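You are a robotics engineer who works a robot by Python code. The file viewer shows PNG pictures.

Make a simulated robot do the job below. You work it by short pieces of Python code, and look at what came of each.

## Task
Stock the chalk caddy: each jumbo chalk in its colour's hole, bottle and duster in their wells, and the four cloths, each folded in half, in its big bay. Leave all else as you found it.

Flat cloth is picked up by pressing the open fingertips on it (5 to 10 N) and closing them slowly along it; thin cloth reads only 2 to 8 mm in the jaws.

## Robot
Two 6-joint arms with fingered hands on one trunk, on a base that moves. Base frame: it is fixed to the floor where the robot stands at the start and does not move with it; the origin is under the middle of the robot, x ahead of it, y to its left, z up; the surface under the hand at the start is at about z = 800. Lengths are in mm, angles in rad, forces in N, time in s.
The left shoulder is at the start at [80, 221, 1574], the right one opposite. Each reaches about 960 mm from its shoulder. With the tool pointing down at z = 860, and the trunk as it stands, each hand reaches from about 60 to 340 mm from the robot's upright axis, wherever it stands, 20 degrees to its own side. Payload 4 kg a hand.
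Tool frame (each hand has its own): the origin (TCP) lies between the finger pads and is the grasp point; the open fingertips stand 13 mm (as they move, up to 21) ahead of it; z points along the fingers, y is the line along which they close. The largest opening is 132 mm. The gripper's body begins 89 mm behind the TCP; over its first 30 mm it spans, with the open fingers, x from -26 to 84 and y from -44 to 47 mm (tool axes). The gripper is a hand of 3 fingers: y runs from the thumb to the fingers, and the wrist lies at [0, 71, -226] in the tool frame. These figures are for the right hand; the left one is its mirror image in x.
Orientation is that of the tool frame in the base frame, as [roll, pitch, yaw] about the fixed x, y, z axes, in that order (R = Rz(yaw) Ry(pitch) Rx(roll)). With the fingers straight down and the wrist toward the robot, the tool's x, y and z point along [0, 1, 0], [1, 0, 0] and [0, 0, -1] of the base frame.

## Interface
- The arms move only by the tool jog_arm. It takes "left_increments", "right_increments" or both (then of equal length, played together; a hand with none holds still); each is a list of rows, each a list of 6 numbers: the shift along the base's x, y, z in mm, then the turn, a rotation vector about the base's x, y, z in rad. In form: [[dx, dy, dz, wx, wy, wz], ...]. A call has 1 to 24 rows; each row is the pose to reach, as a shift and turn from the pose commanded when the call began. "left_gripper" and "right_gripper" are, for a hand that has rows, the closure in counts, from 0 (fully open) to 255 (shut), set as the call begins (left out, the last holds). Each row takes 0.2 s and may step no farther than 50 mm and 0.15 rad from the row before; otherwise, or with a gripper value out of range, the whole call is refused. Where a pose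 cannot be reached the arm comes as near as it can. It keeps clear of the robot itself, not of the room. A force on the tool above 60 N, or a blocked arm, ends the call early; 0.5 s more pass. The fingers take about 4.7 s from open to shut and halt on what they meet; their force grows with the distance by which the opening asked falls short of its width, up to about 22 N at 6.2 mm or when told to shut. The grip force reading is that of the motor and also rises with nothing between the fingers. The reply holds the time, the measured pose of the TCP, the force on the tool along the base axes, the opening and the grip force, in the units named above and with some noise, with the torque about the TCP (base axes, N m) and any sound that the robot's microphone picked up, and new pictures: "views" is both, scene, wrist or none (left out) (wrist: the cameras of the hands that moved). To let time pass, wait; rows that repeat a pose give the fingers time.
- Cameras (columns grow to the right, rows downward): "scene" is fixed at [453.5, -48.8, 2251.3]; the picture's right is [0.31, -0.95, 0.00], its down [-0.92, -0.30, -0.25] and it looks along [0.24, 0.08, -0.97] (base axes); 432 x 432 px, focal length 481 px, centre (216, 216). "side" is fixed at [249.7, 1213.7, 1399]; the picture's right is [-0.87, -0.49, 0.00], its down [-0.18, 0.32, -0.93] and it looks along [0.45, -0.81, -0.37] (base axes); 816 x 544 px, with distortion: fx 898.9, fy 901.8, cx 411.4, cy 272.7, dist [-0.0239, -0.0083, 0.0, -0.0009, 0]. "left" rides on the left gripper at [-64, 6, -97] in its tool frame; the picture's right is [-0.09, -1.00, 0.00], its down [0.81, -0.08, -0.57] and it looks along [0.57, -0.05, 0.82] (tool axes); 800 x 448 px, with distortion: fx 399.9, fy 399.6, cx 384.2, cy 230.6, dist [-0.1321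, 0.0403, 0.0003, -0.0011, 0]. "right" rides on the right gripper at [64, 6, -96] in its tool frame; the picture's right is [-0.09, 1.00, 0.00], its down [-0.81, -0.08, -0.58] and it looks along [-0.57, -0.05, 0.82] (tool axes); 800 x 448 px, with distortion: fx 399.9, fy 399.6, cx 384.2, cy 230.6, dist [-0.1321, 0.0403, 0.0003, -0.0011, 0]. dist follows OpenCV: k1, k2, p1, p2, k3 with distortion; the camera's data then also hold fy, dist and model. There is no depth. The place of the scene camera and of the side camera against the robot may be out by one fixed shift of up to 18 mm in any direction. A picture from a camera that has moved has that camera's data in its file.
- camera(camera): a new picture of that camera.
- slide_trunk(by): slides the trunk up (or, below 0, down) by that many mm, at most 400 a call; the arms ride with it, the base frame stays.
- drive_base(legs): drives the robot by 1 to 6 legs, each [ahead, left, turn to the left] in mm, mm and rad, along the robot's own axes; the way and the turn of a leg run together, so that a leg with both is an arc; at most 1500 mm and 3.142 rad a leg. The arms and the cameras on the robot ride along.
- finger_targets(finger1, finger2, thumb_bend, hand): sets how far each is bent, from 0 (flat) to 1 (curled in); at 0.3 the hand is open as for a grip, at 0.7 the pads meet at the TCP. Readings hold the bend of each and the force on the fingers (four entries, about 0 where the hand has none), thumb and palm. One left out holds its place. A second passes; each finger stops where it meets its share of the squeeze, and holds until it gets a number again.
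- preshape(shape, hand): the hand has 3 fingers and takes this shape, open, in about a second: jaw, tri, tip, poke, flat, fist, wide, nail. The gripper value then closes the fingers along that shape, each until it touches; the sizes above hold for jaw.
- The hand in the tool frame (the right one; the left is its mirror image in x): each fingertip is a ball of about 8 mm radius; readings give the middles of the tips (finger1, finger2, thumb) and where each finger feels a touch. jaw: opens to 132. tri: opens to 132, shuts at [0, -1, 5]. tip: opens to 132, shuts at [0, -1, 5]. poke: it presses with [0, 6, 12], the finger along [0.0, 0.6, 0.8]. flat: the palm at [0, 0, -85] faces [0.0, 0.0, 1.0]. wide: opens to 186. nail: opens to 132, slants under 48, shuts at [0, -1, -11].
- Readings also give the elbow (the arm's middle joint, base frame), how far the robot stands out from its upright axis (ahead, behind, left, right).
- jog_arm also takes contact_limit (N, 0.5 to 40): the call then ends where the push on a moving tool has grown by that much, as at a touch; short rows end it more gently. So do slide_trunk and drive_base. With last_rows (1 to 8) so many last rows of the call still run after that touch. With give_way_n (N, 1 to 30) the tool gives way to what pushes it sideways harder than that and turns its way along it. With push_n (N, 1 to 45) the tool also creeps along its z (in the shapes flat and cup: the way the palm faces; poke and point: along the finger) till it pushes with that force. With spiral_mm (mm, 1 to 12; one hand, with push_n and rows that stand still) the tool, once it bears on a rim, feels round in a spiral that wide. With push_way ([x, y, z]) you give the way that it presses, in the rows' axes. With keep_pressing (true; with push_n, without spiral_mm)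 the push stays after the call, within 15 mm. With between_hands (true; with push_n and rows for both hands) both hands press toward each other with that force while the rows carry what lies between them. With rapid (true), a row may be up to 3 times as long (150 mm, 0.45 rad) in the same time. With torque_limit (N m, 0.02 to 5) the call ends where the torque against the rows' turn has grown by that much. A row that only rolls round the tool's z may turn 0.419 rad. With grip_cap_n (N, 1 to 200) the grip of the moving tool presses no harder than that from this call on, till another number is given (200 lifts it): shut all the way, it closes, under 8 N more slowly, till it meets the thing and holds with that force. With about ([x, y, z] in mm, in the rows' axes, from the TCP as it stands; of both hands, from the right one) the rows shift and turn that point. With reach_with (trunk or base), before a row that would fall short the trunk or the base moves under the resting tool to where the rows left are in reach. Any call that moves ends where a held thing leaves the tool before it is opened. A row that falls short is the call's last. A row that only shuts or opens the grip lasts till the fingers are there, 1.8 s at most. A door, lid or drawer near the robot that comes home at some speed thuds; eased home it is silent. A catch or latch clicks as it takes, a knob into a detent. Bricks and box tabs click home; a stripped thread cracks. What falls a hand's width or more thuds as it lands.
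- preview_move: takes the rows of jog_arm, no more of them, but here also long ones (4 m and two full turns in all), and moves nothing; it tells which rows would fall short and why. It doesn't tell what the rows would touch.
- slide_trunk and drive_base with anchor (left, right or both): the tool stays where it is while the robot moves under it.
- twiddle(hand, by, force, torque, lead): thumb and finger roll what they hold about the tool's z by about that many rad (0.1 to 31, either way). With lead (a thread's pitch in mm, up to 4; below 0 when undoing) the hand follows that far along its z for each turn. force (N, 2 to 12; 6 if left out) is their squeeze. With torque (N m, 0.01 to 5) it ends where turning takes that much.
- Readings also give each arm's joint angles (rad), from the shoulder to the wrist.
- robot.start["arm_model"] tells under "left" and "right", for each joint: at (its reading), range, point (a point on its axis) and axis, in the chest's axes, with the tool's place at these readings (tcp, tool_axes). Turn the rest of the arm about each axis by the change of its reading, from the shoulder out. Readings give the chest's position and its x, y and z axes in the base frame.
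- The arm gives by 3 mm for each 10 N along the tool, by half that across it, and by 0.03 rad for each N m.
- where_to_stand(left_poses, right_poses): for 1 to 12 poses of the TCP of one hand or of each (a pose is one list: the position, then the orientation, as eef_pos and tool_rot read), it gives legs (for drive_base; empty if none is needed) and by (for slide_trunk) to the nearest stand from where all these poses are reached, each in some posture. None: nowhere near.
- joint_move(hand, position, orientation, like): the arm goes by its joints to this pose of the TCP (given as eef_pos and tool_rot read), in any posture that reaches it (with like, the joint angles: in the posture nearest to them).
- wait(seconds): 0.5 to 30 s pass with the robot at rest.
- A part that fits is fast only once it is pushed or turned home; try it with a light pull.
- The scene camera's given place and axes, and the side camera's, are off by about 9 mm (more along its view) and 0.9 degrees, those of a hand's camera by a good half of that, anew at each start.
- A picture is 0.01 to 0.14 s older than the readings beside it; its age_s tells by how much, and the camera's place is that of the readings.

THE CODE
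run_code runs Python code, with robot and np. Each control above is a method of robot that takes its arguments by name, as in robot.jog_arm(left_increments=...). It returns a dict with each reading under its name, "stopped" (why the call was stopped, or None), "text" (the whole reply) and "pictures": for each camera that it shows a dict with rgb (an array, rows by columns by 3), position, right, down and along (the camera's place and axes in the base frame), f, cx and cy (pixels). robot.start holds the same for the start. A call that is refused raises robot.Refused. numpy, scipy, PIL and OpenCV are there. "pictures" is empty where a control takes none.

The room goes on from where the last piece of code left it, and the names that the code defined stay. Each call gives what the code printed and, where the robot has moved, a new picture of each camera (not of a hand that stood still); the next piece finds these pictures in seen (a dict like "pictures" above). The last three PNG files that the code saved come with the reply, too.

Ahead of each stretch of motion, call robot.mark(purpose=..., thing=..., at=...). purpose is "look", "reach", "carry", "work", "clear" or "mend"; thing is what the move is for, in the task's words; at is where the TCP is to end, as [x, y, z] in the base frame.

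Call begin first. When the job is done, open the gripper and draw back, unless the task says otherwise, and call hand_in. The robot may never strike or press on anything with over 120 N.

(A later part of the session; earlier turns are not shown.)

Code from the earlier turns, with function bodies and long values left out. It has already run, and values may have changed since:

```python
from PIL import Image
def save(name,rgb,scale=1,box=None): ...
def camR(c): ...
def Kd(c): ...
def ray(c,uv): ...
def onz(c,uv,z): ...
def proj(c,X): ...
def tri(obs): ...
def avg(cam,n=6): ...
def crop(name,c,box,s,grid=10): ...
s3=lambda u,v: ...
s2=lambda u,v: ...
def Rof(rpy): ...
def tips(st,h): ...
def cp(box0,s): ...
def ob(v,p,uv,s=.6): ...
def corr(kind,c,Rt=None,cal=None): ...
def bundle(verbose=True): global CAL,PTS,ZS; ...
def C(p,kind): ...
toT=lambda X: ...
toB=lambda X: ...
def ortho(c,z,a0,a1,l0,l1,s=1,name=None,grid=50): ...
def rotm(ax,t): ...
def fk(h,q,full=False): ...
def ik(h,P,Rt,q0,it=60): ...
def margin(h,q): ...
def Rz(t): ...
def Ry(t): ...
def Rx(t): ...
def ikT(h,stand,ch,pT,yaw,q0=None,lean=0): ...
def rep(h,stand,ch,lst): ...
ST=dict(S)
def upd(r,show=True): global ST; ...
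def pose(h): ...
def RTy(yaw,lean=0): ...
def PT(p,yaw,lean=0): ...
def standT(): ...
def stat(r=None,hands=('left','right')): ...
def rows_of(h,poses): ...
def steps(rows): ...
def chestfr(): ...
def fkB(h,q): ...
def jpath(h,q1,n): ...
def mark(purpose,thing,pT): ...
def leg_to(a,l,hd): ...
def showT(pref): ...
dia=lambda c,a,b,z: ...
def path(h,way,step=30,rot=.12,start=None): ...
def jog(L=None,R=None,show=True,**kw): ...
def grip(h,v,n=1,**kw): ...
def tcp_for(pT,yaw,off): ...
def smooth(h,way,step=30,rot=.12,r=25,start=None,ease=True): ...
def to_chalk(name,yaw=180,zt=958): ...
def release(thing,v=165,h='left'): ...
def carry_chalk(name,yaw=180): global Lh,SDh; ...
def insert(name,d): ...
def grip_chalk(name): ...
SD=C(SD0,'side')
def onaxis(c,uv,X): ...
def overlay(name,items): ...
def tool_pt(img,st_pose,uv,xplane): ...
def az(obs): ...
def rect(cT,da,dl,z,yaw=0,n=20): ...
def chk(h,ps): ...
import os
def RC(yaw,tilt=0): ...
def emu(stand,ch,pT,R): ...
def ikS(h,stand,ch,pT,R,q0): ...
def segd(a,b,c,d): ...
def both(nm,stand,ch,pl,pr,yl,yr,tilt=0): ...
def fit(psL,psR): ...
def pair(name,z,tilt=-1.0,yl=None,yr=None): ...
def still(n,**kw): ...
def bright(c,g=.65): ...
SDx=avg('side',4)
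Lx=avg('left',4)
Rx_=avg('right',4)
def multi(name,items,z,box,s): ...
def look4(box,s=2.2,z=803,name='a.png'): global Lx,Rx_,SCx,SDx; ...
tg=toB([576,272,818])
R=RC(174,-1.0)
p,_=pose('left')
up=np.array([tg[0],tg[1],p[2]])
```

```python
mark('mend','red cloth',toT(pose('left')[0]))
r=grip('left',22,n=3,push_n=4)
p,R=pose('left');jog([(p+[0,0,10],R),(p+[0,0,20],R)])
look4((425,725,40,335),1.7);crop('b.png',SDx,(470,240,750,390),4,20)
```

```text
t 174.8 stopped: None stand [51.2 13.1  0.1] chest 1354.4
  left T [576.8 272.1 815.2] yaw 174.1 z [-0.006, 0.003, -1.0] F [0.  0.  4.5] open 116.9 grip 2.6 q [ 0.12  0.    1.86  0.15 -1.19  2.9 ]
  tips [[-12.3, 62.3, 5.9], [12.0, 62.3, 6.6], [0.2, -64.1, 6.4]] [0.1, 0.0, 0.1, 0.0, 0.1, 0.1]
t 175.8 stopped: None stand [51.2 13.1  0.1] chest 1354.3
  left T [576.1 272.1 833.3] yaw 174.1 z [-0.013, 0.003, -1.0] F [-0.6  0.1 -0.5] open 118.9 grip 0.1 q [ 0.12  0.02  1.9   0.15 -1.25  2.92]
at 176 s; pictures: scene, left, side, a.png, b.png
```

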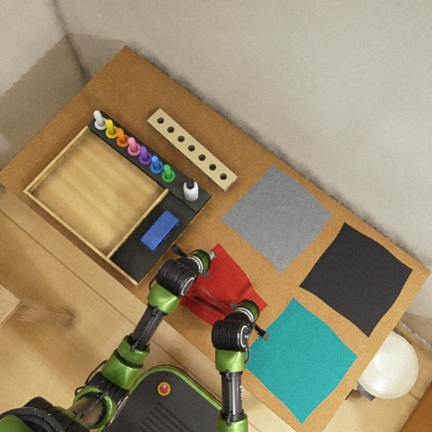

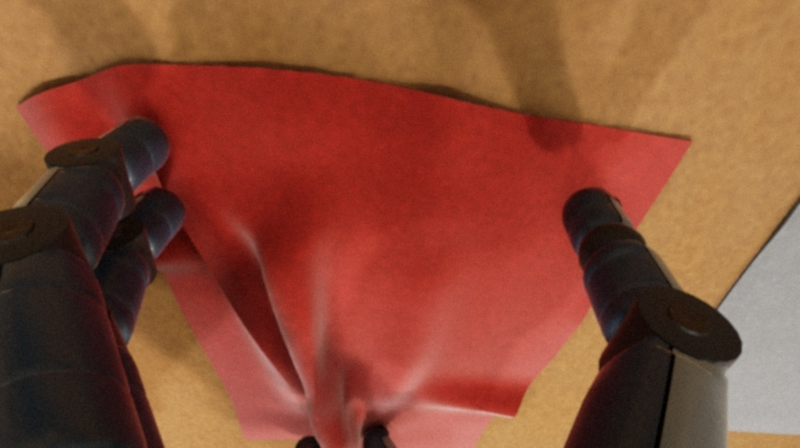

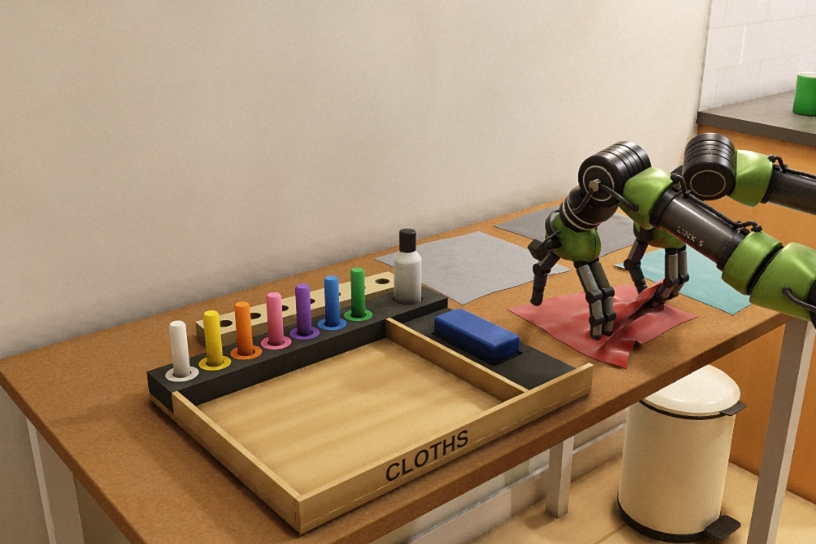

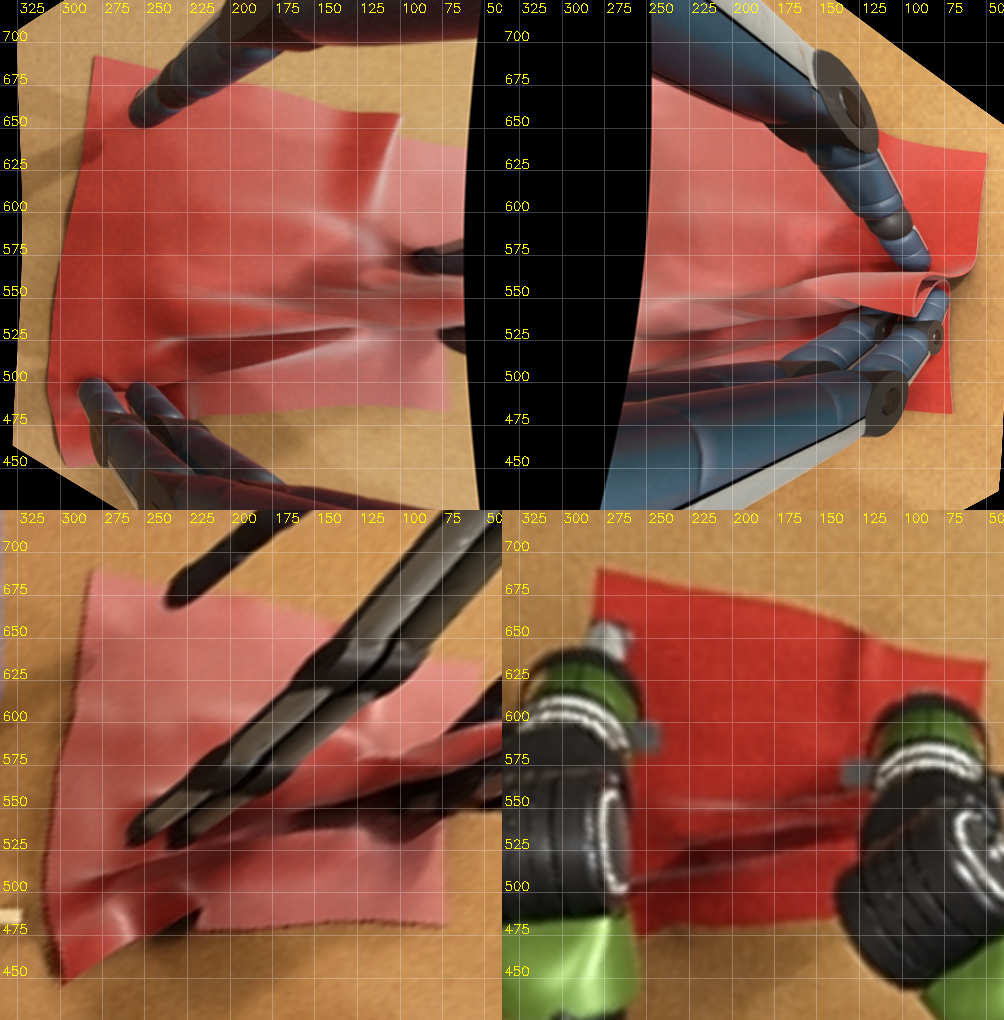

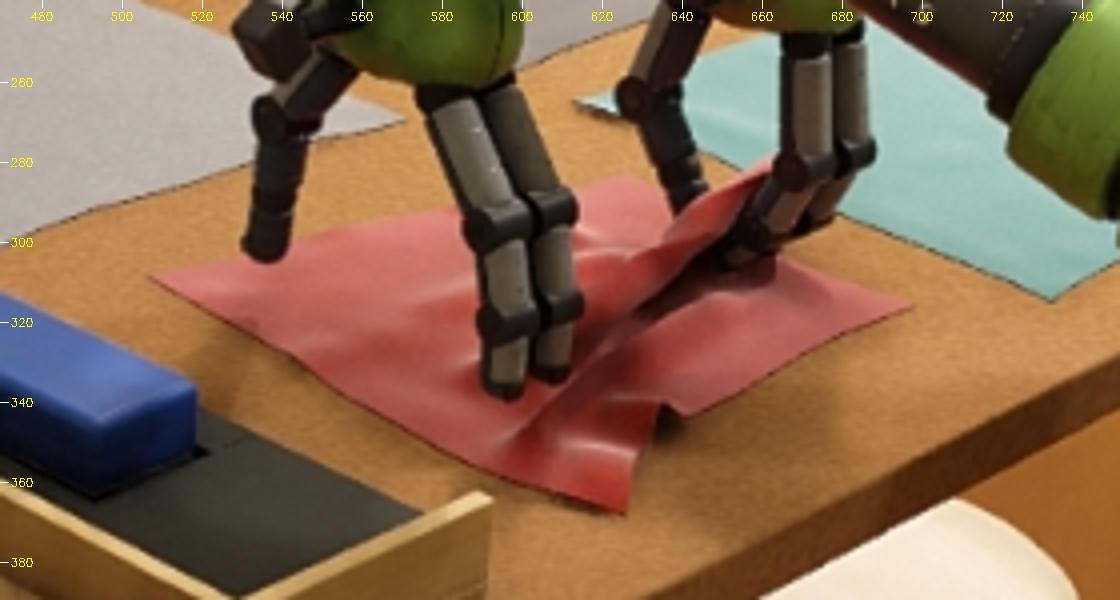

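```python
p,R=pose('left');tg=toB([566,270,818]);R=RC(174,-1.0);up=np.array([tg[0],tg[1],828])
mark('mend','red cloth',toT(tg))
jog([(p+(up-p)*s,R) for s in np.linspace(.12,1,10)]+[((up+tg)/2,R),(tg,R)],left_gripper=137)
mark('work','red cloth',toT(tg))
r=upd(robot.jog_arm(left_increments=[[0]*6]*4,push_n=5.5));print(ST['left_fingertips'])
r=grip('left',255,n=1,push_n=5.5)
look4((425,725,40,335),1.7);crop('b.png',SDx,(470,240,750,390),4,20)
```

```text
t 178.6 stopped: None stand [51.2 13.1  0.1] chest 1354.4
  left T [565.9 269.7 817.5] yaw 174.1 z [-0.023, -0.003, -1.0] F [0.2 0.7 1.2] open 60.9 grip 0.0 q [ 0.12 -0.02  1.89  0.15 -1.22  2.91]
t 179.7 stopped: None stand [51.2 13.1  0.2] chest 1354.4
  left T [566.5 269.6 815.3] yaw 174.1 z [-0.018, -0.003, -1.0] F [-0.5  0.2  5.7] open 60.3 grip 0.0 q [ 0.12 -0.02  1.89  0.16 -1.2   2.91]
  right T [554.8  88.3 815.5] yaw 179.8 z [-0.011, -0.005, -1.0] F [0.1 0.  1.7] open 6.7 grip 0.4 q [-0.7   0.23  1.59 -0.45 -1.28 -2.42]
[[-12.2, 37.7, 5.5], [12.5, 38.8, 5.2], [-0.3, -39.4, 4.6]]
t 183.7 stopped: None stand [51.2 13.1  0.2] chest 1354.4
  left T [565.3 269.6 814.7] yaw 174.1 z [-0.019, 0.002, -1.0] F [-3.   0.   6.3] open 9.6 grip 22.2 q [ 0.12 -0.02  1.89  0.15 -1.2   2.91]
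  tips [[-11.4, -6.9, 1.6], [12.3, -8.6, 0.5], [0.9, -20.1, 0.8]] [0.0, 0.0, 0.1, 0.0, 0.1, 0.0]
at 184 s; pictures: scene, left, side, a.png, b.png
```

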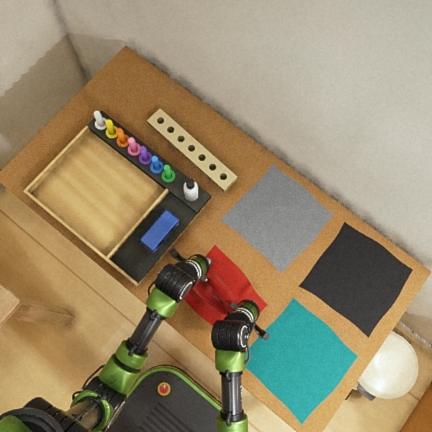

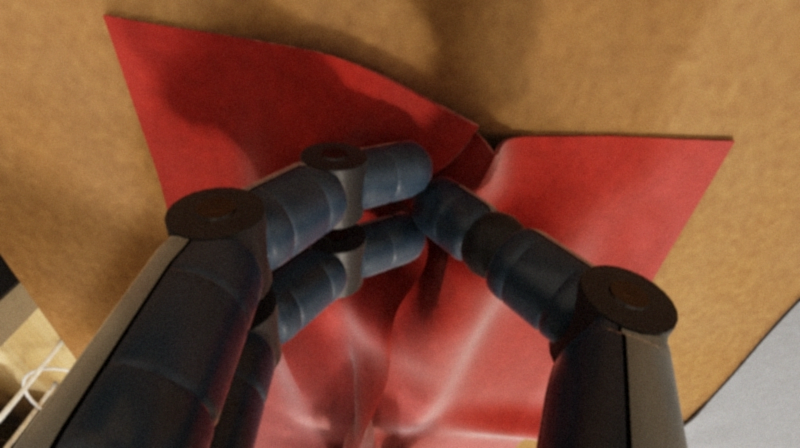

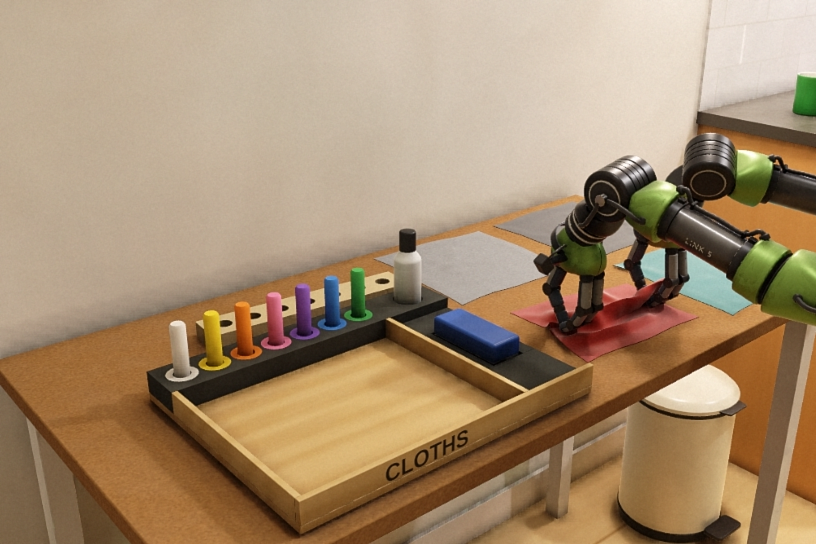

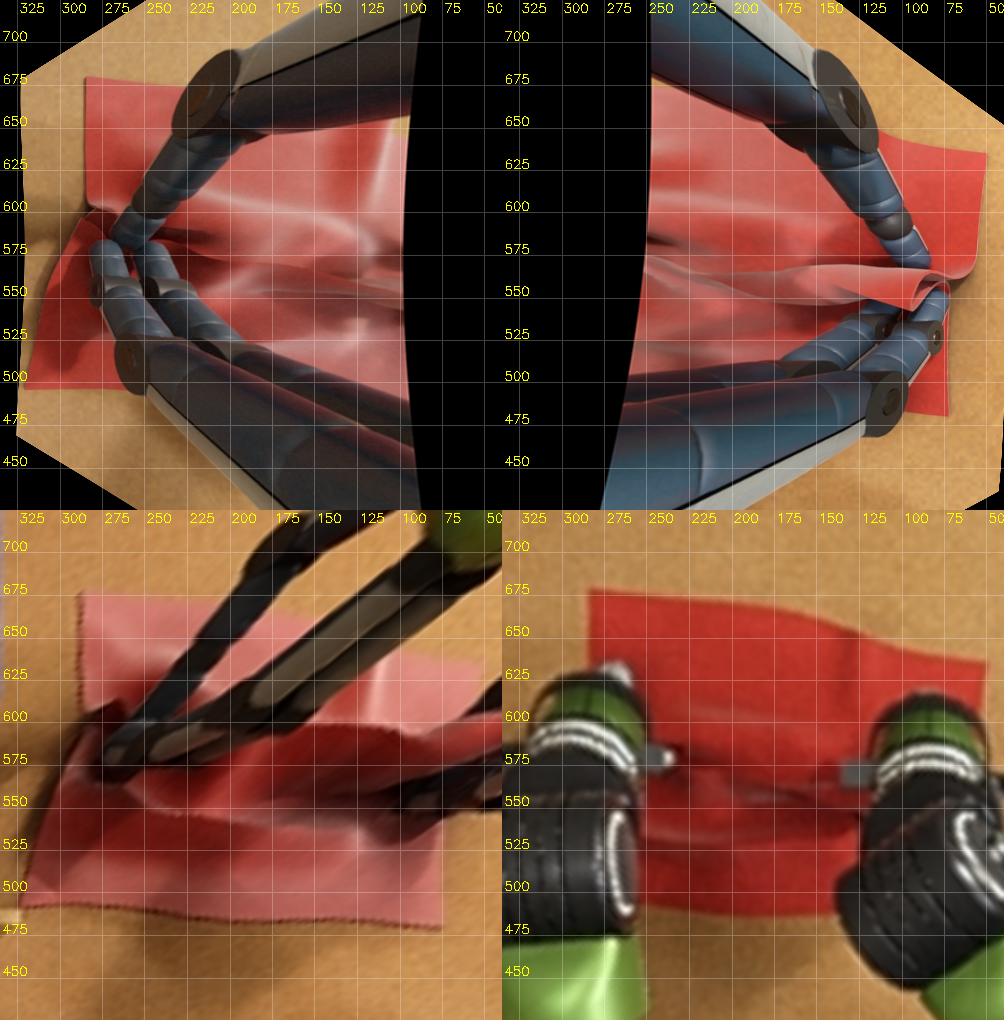

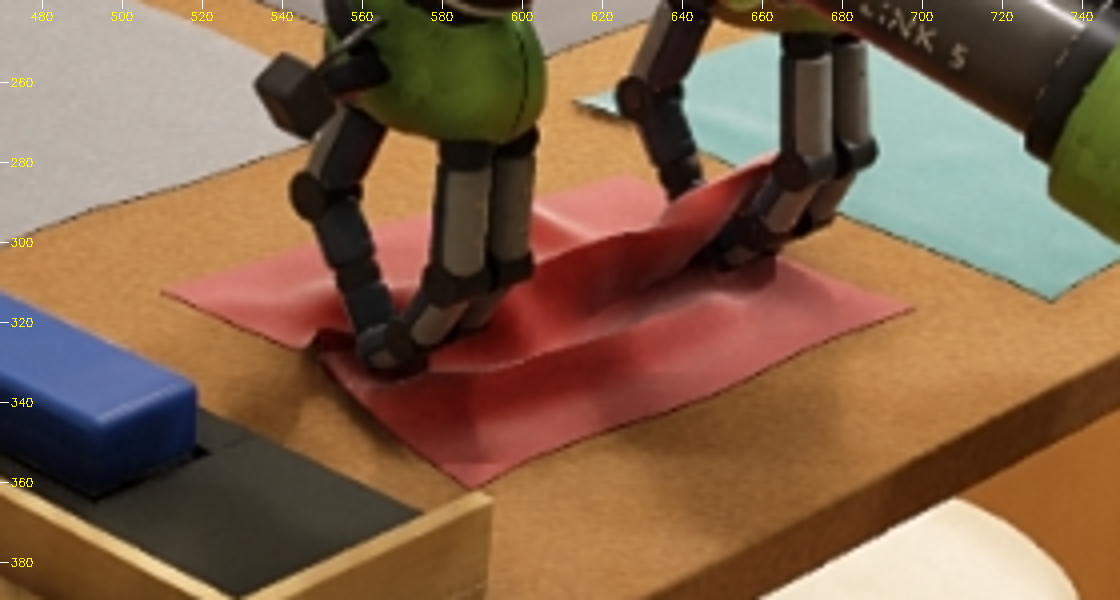

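```python
crop('a.png',bright(Lx,.5),(330,90,560,400),4,20);crop('b.png',bright(SDx,.6),(520,295,620,365),12,10)
```

```text
at 184 s; pictures: a.png, b.png
```

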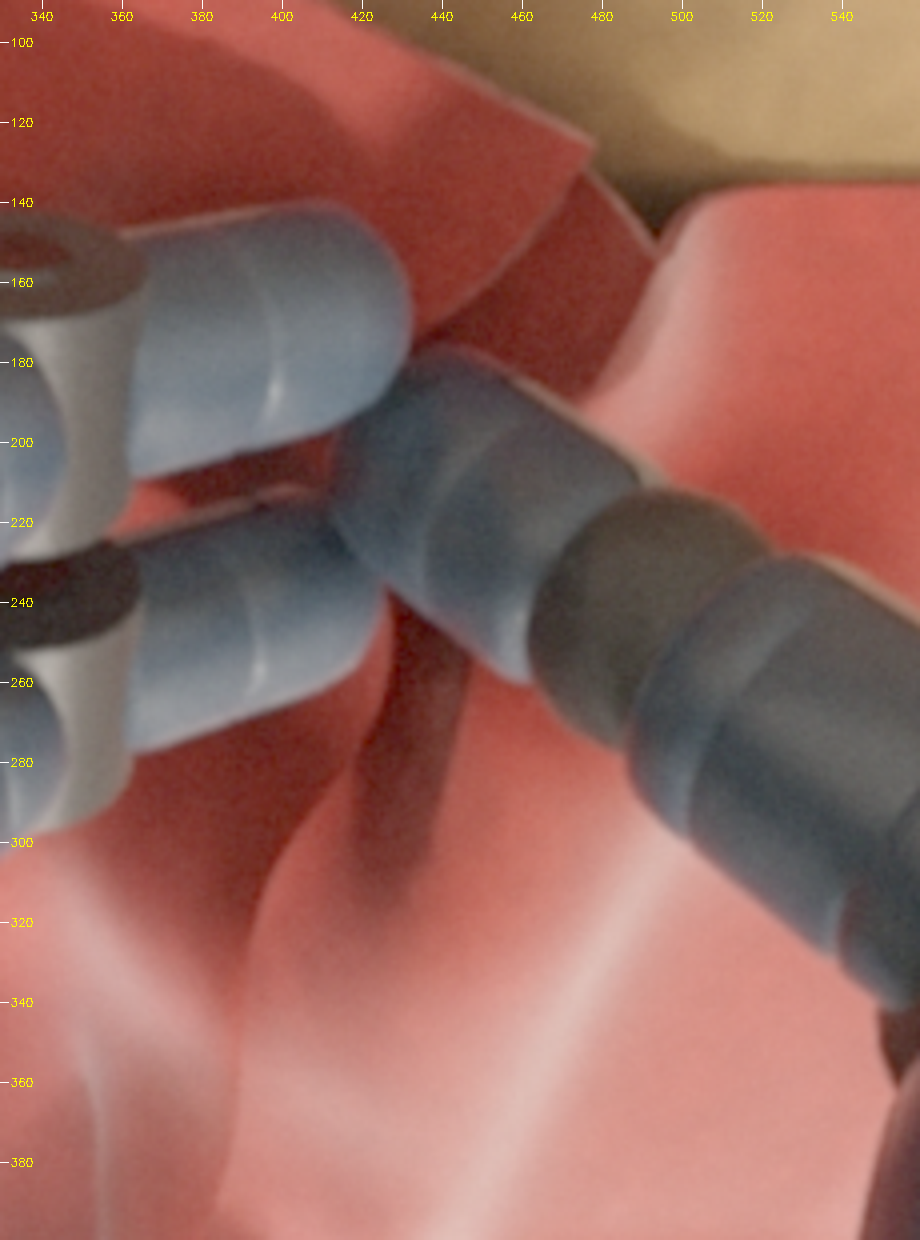

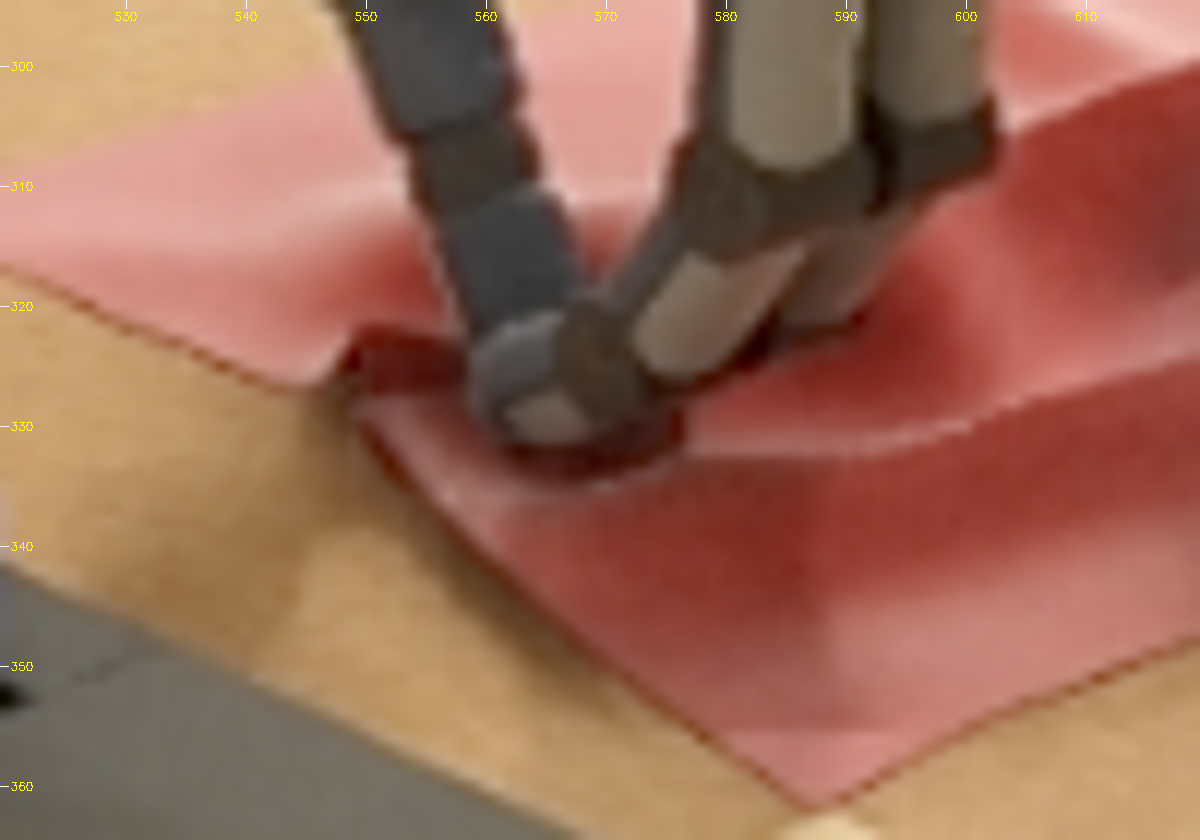

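```python
mark('work','red cloth',toT(pose('right')[0]))
r=grip('right',255)
pL,RL=pose('left');pR,RR=pose('right')
mark('carry','red cloth',toT(pL+[0,0,20]))
jog([(pL+[0,0,z],RL) for z in (6,13,20)],[(pR+[0,0,z],RR) for z in (6,13,20)]);print(ST['left_fingertips'],ST['right_fingertips'])
look4((425,725,40,335),1.7);crop('b.png',bright(SDx,.8),(470,240,750,390),4,20)
```

```text
t 184.4 stopped: None stand [51.2 13.1  0.1] chest 1354.4
  right T [554.8  87.9 815. ] yaw 179.8 z [-0.011, -0.005, -1.0] F [ 0.4 -0.  -0.2] open 4.3 grip 21.2 q [-0.7   0.23  1.58 -0.45 -1.28 -2.42]
  tips [[12.0, 2.1, 2.5], [-11.5, 0.1, 3.9], [-0.6, -10.7, 2.7]] [0.0, 0.0, 0.0, 0.0, 0.0, 0.1]
t 185.6 stopped: None stand [51.2 13.1  0.1] chest 1354.3
  left T [566.1 270.1 831.7] yaw 174.1 z [-0.02, 0.002, -1.0] F [-0.3  1.4 -0.1] open 8.4 grip 22.0 q [ 0.12 -0.01  1.93  0.15 -1.25  2.92]
  right T [555.7  88.3 835. ] yaw 179.8 z [-0.011, -0.005, -1.0] F [-0.1 -0.1  0.1] open 3.8 grip 22.3 q [-0.7   0.23  1.63 -0.44 -1.33 -2.45]
[[-12.0, -9.6, 0.8], [12.3, -8.6, 0.5], [0.4, -16.5, -0.5]] [[11.7, 0.4, 3.2], [-11.5, 0.1, 3.9], [-0.6, -10.7, 2.7]]
at 187 s; pictures: scene, right, left, side, a.png, b.png
```

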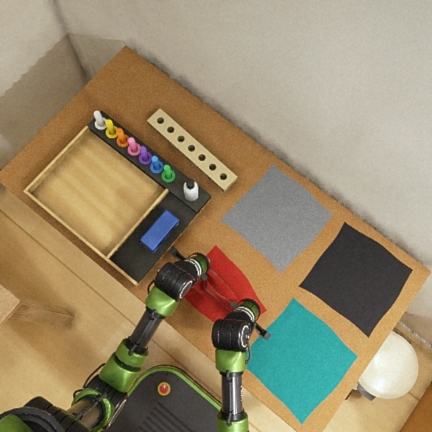

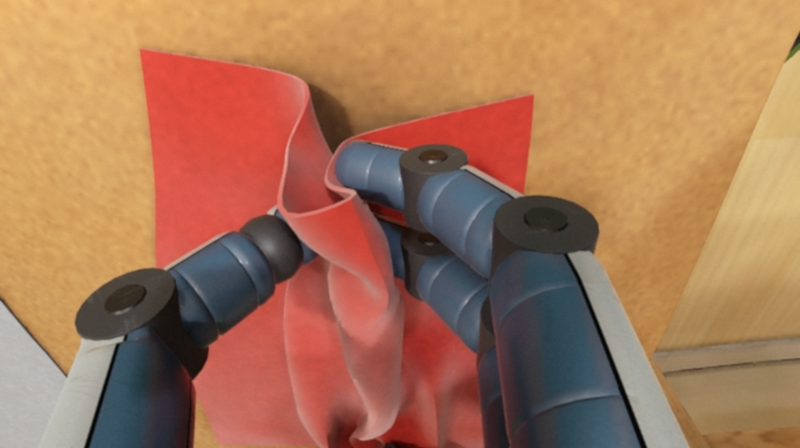

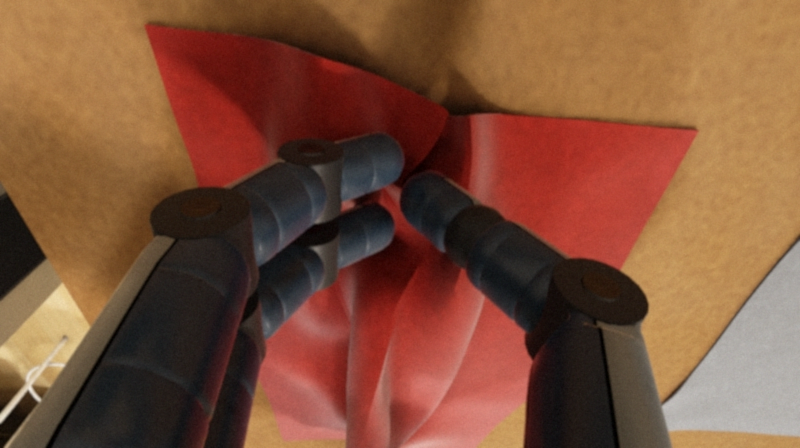

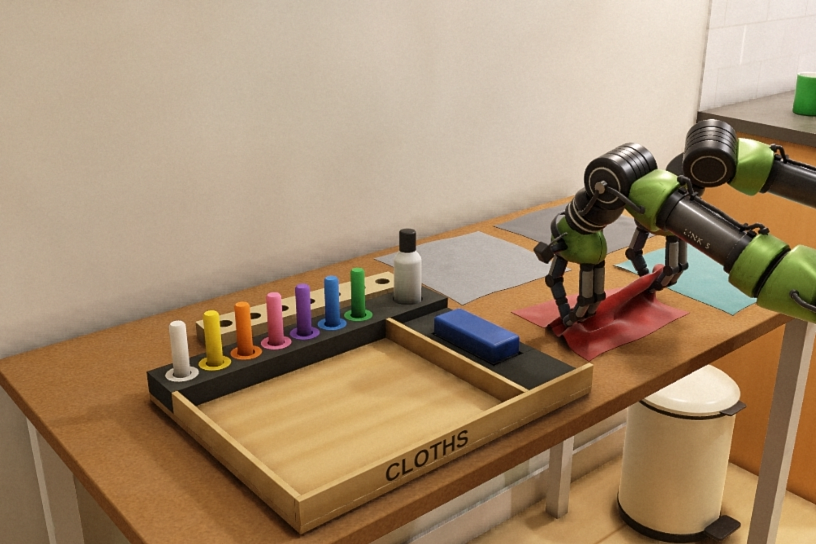

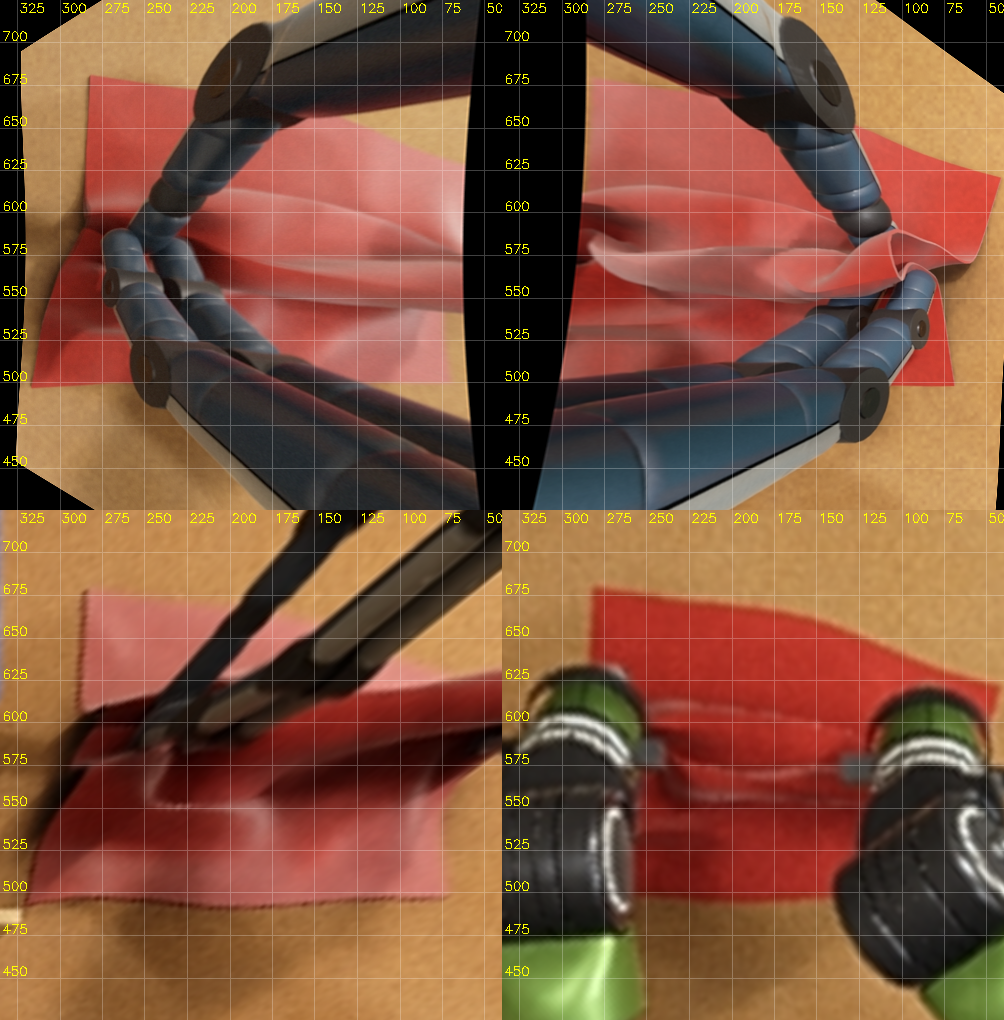

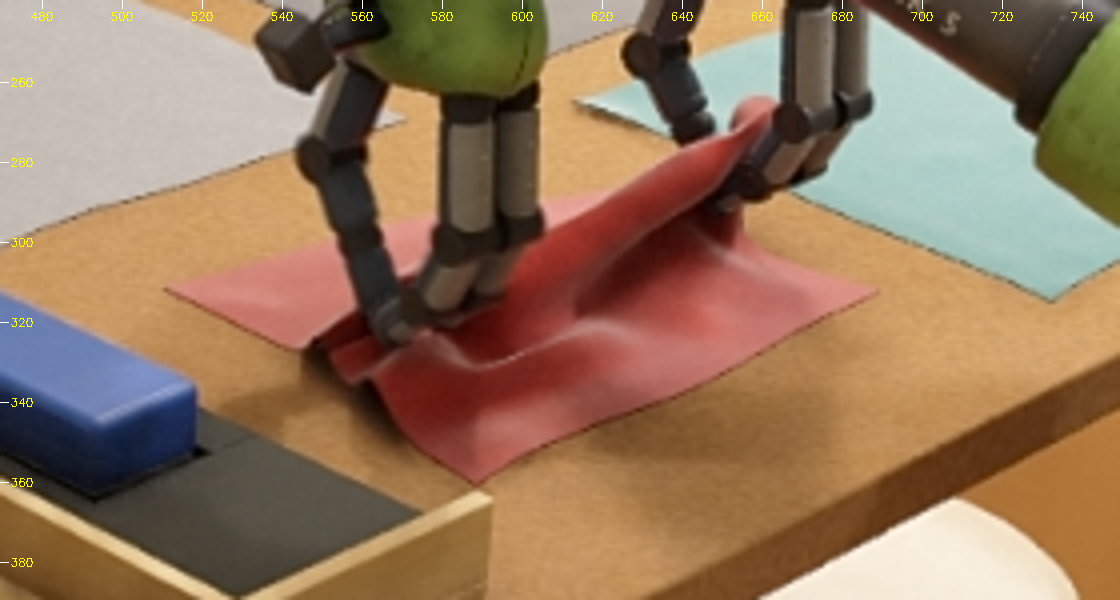

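```python
crop('a.png',bright(Lx,.5),(280,90,540,400),4,20);crop('b.png',bright(SDx,.6),(520,285,620,365),12,10)
print(robot.wait(seconds=.5)['text']) if False else None
```

```text
at 187 s; pictures: a.png, b.png
```

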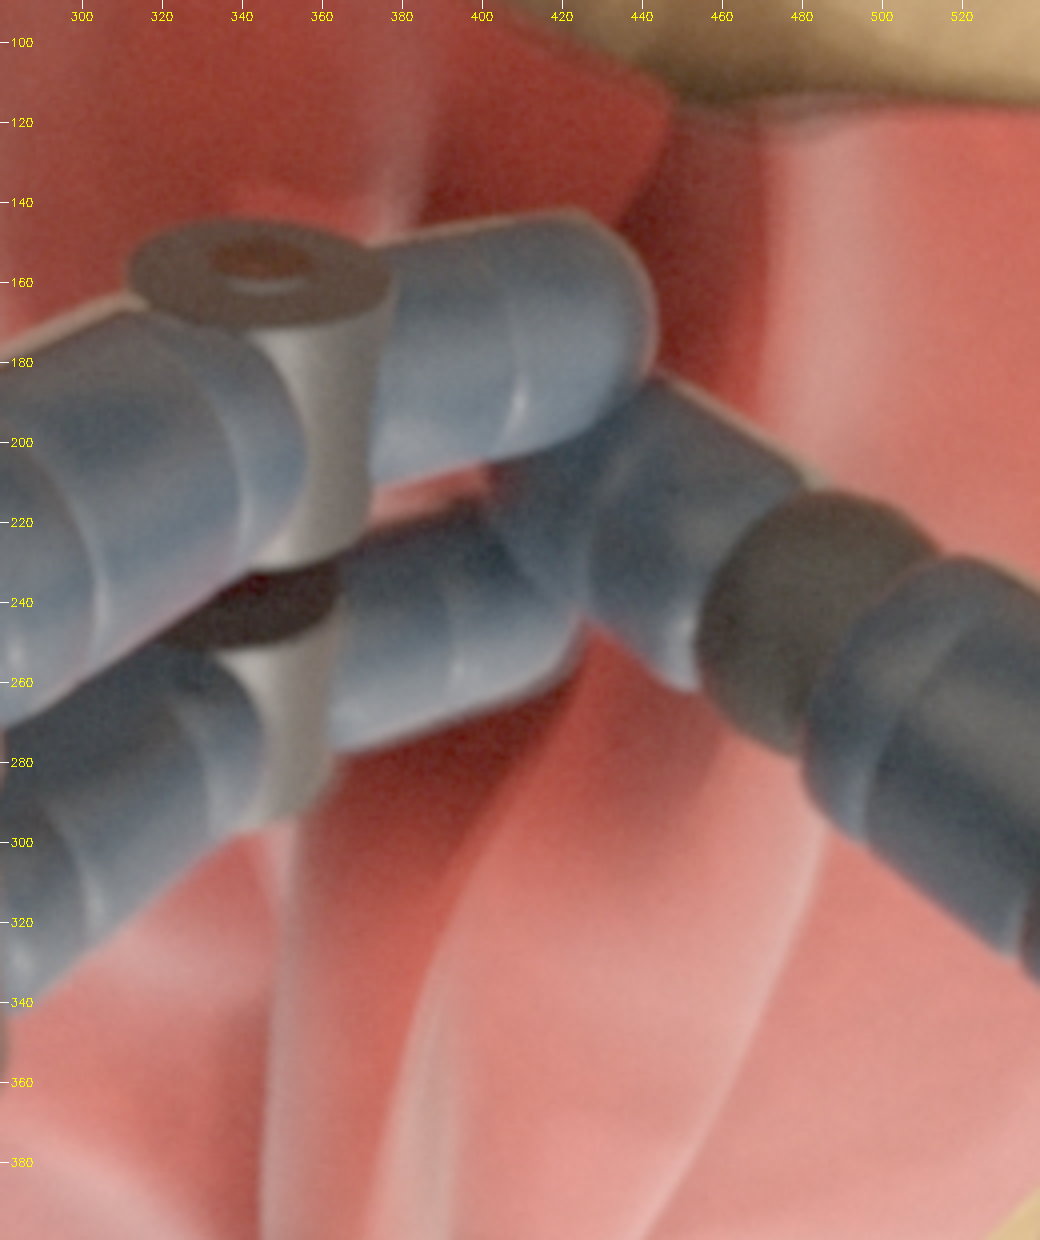

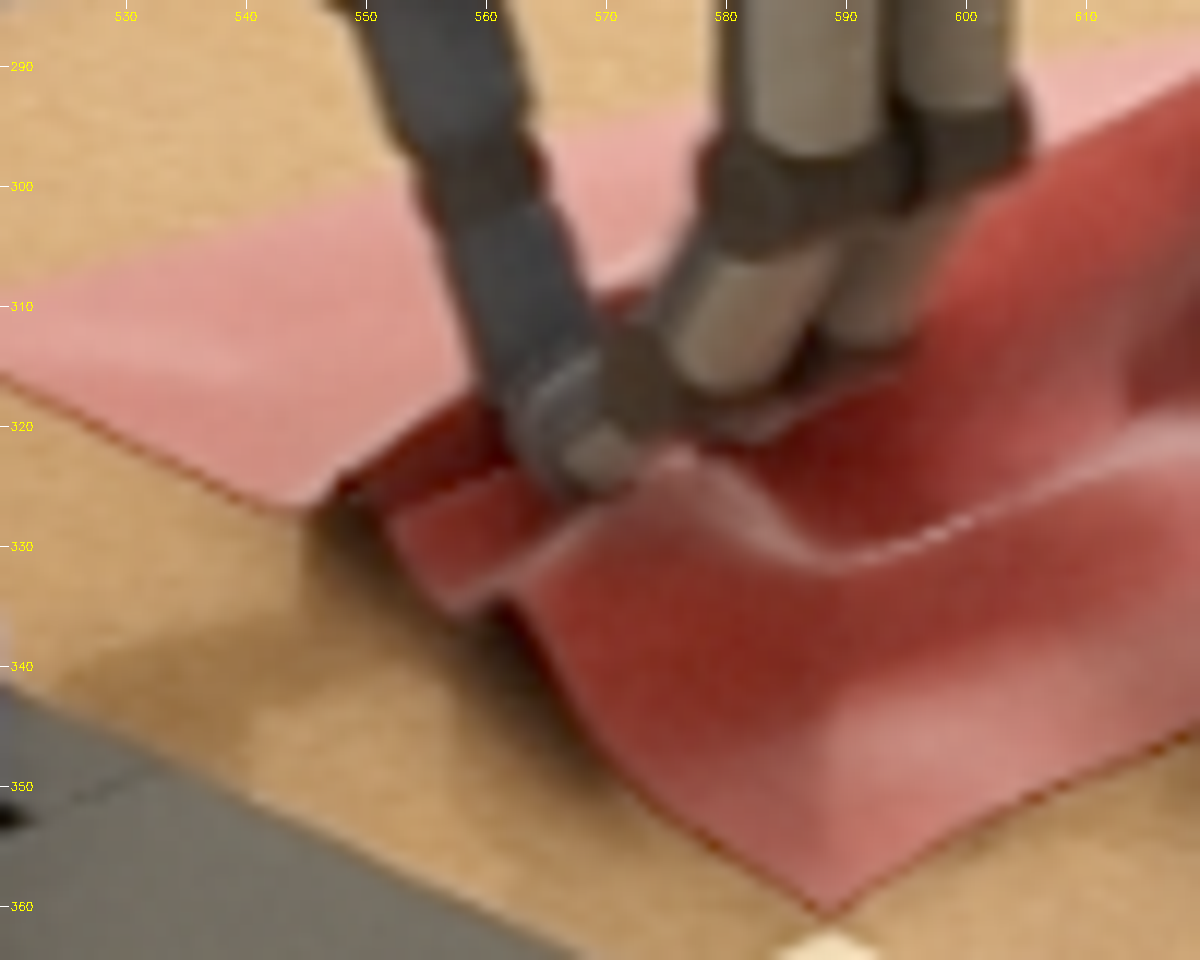

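```python
p,R=pose('left');mark('mend','red cloth',toT(p+[0,0,28]))
jog([(p+[0,0,z],R) for z in (0,0,0,0,8,18,28)],left_gripper=175);print(ST['left_fingertips'],ST['right_fingertips'],ST['right_grip_force'])
look4((425,725,40,335),1.7);crop('b.png',bright(SDx,.7),(500,250,700,370),6,20)
```

```text
t 189.4 stopped: None stand [51.2 13.1  0.1] chest 1354.3
  left T [566.  269.8 860. ] yaw 174.1 z [-0.02, 0.002, -1.0] F [ 0.   0.  -0.2] open 40.3 grip 0.1 q [ 0.12  0.01  1.99  0.14 -1.34  2.93]
[[-12.0, 29.1, 5.9], [11.6, 27.7, 5.4], [-0.1, -30.4, 4.9]] [[11.7, 0.4, 3.2], [-11.5, 0.1, 3.9], [-0.6, -10.7, 2.7]] 21.9
at 189 s; pictures: scene, left, side, a.png, b.png
```

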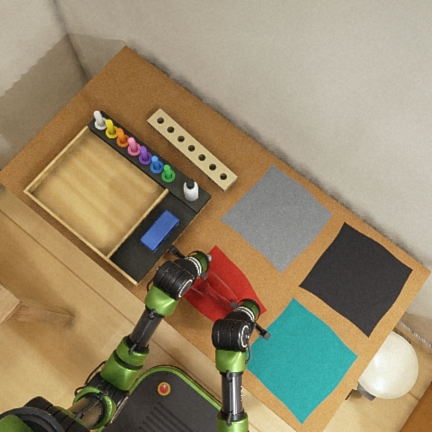

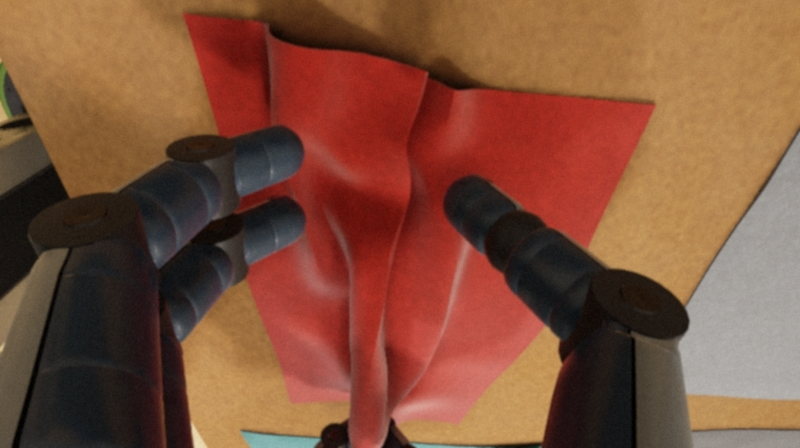

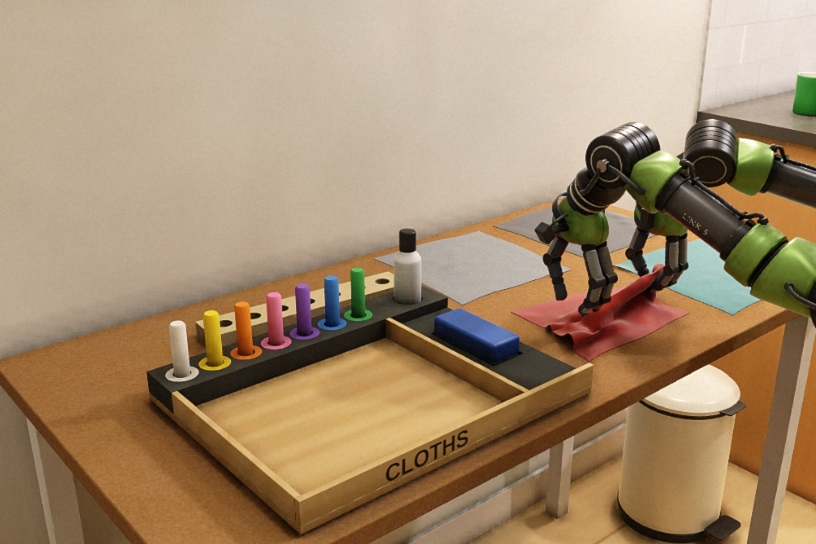

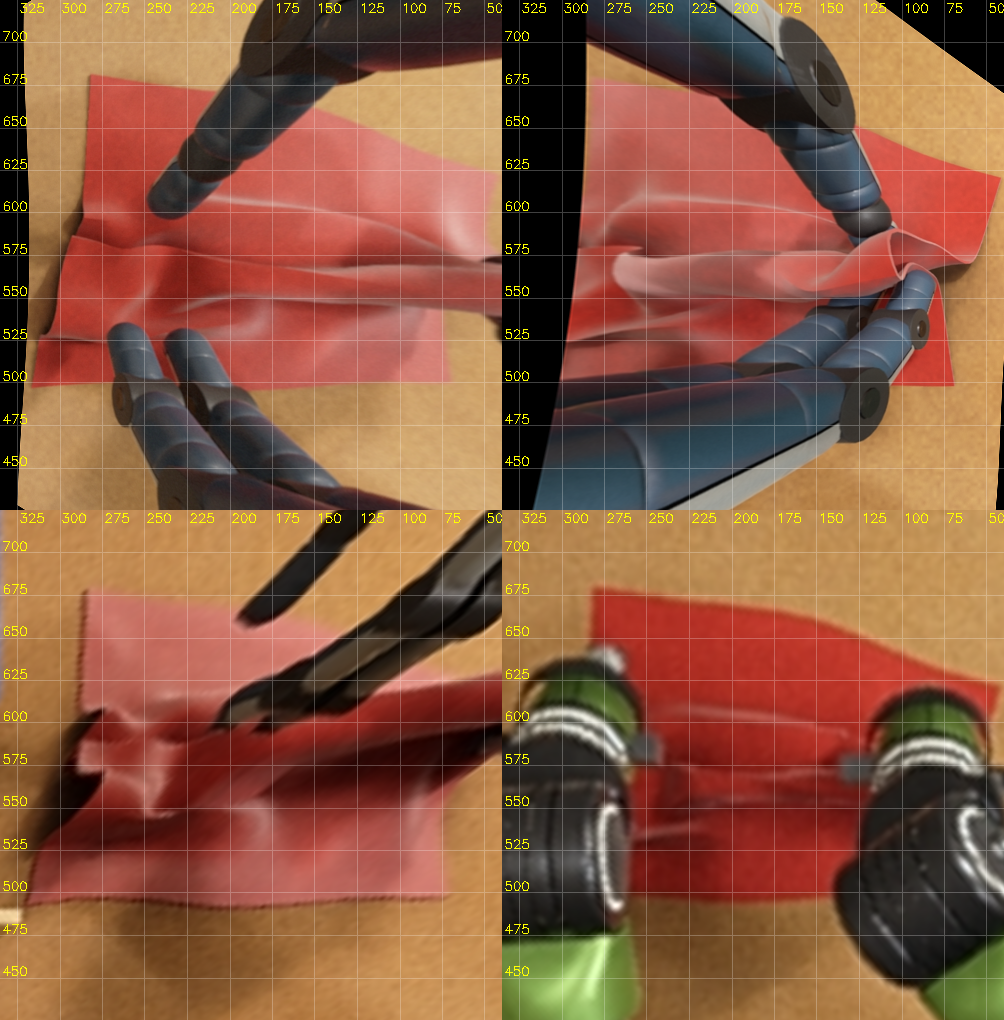

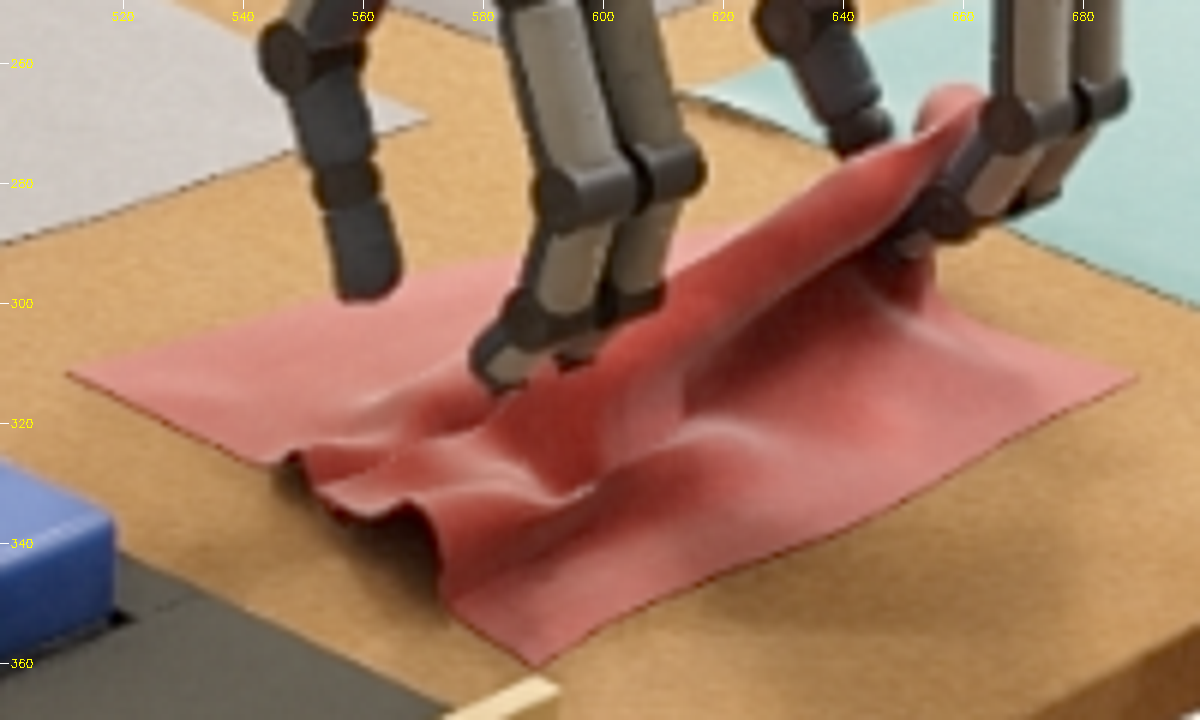

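```python
sdG=cp((500,250),6)
def ona(c,uv,a):
    v=toT(ray(c,uv));o=toT(c['position']);return o+v*(a-o[0])/v[0]
for p_,a in (((315,485),582),((390,458),578),((480,428),577),((520,392),576),((610,330),572),((680,272),569),((780,215),567),((850,160),567)): print(ona(SD,sdG(*p_),a).round(1))
for p_,a in (((410,502),535),((470,470),538),((290,452),597),((440,395),600)): print('other',ona(SD,sdG(*p_),a).round(1))
cl=C(Lx,'left')
X,e=tri([(cl,(428,72)),(SD,sdG(315,487))]);print(toT(X),e)
X,e=tri([(cl,(270,33)),(SD,sdG(412,502))]);print(toT(X),e)
crop('a.png',bright(Lx,.7),(170,0,560,448),2.6,20)
```

```text
[582.  296.8 809.8]
[578.  273.9 811.6]
[577.  240.9 810.3]
[576.  227.4 816.5]
[572.  198.1 826.6]
[569.  175.2 837.2]
[567.  137.6 843.5]
[567.  109.2 851.4]
other [535.  317.8 829.2]
other [538.  292.7 828.8]
other [597.  289.4 811.1]
other [600.  229.1 807.7]
[586.02 293.07 806.64] [array([-1.4,  1.3]), array([-0.5,  0. ])]
[536.67 312.44 827.37] [array([ 3.4, -4.4]), array([ 1.2, -0.3])]
at 189 s; pictures: a.png
```

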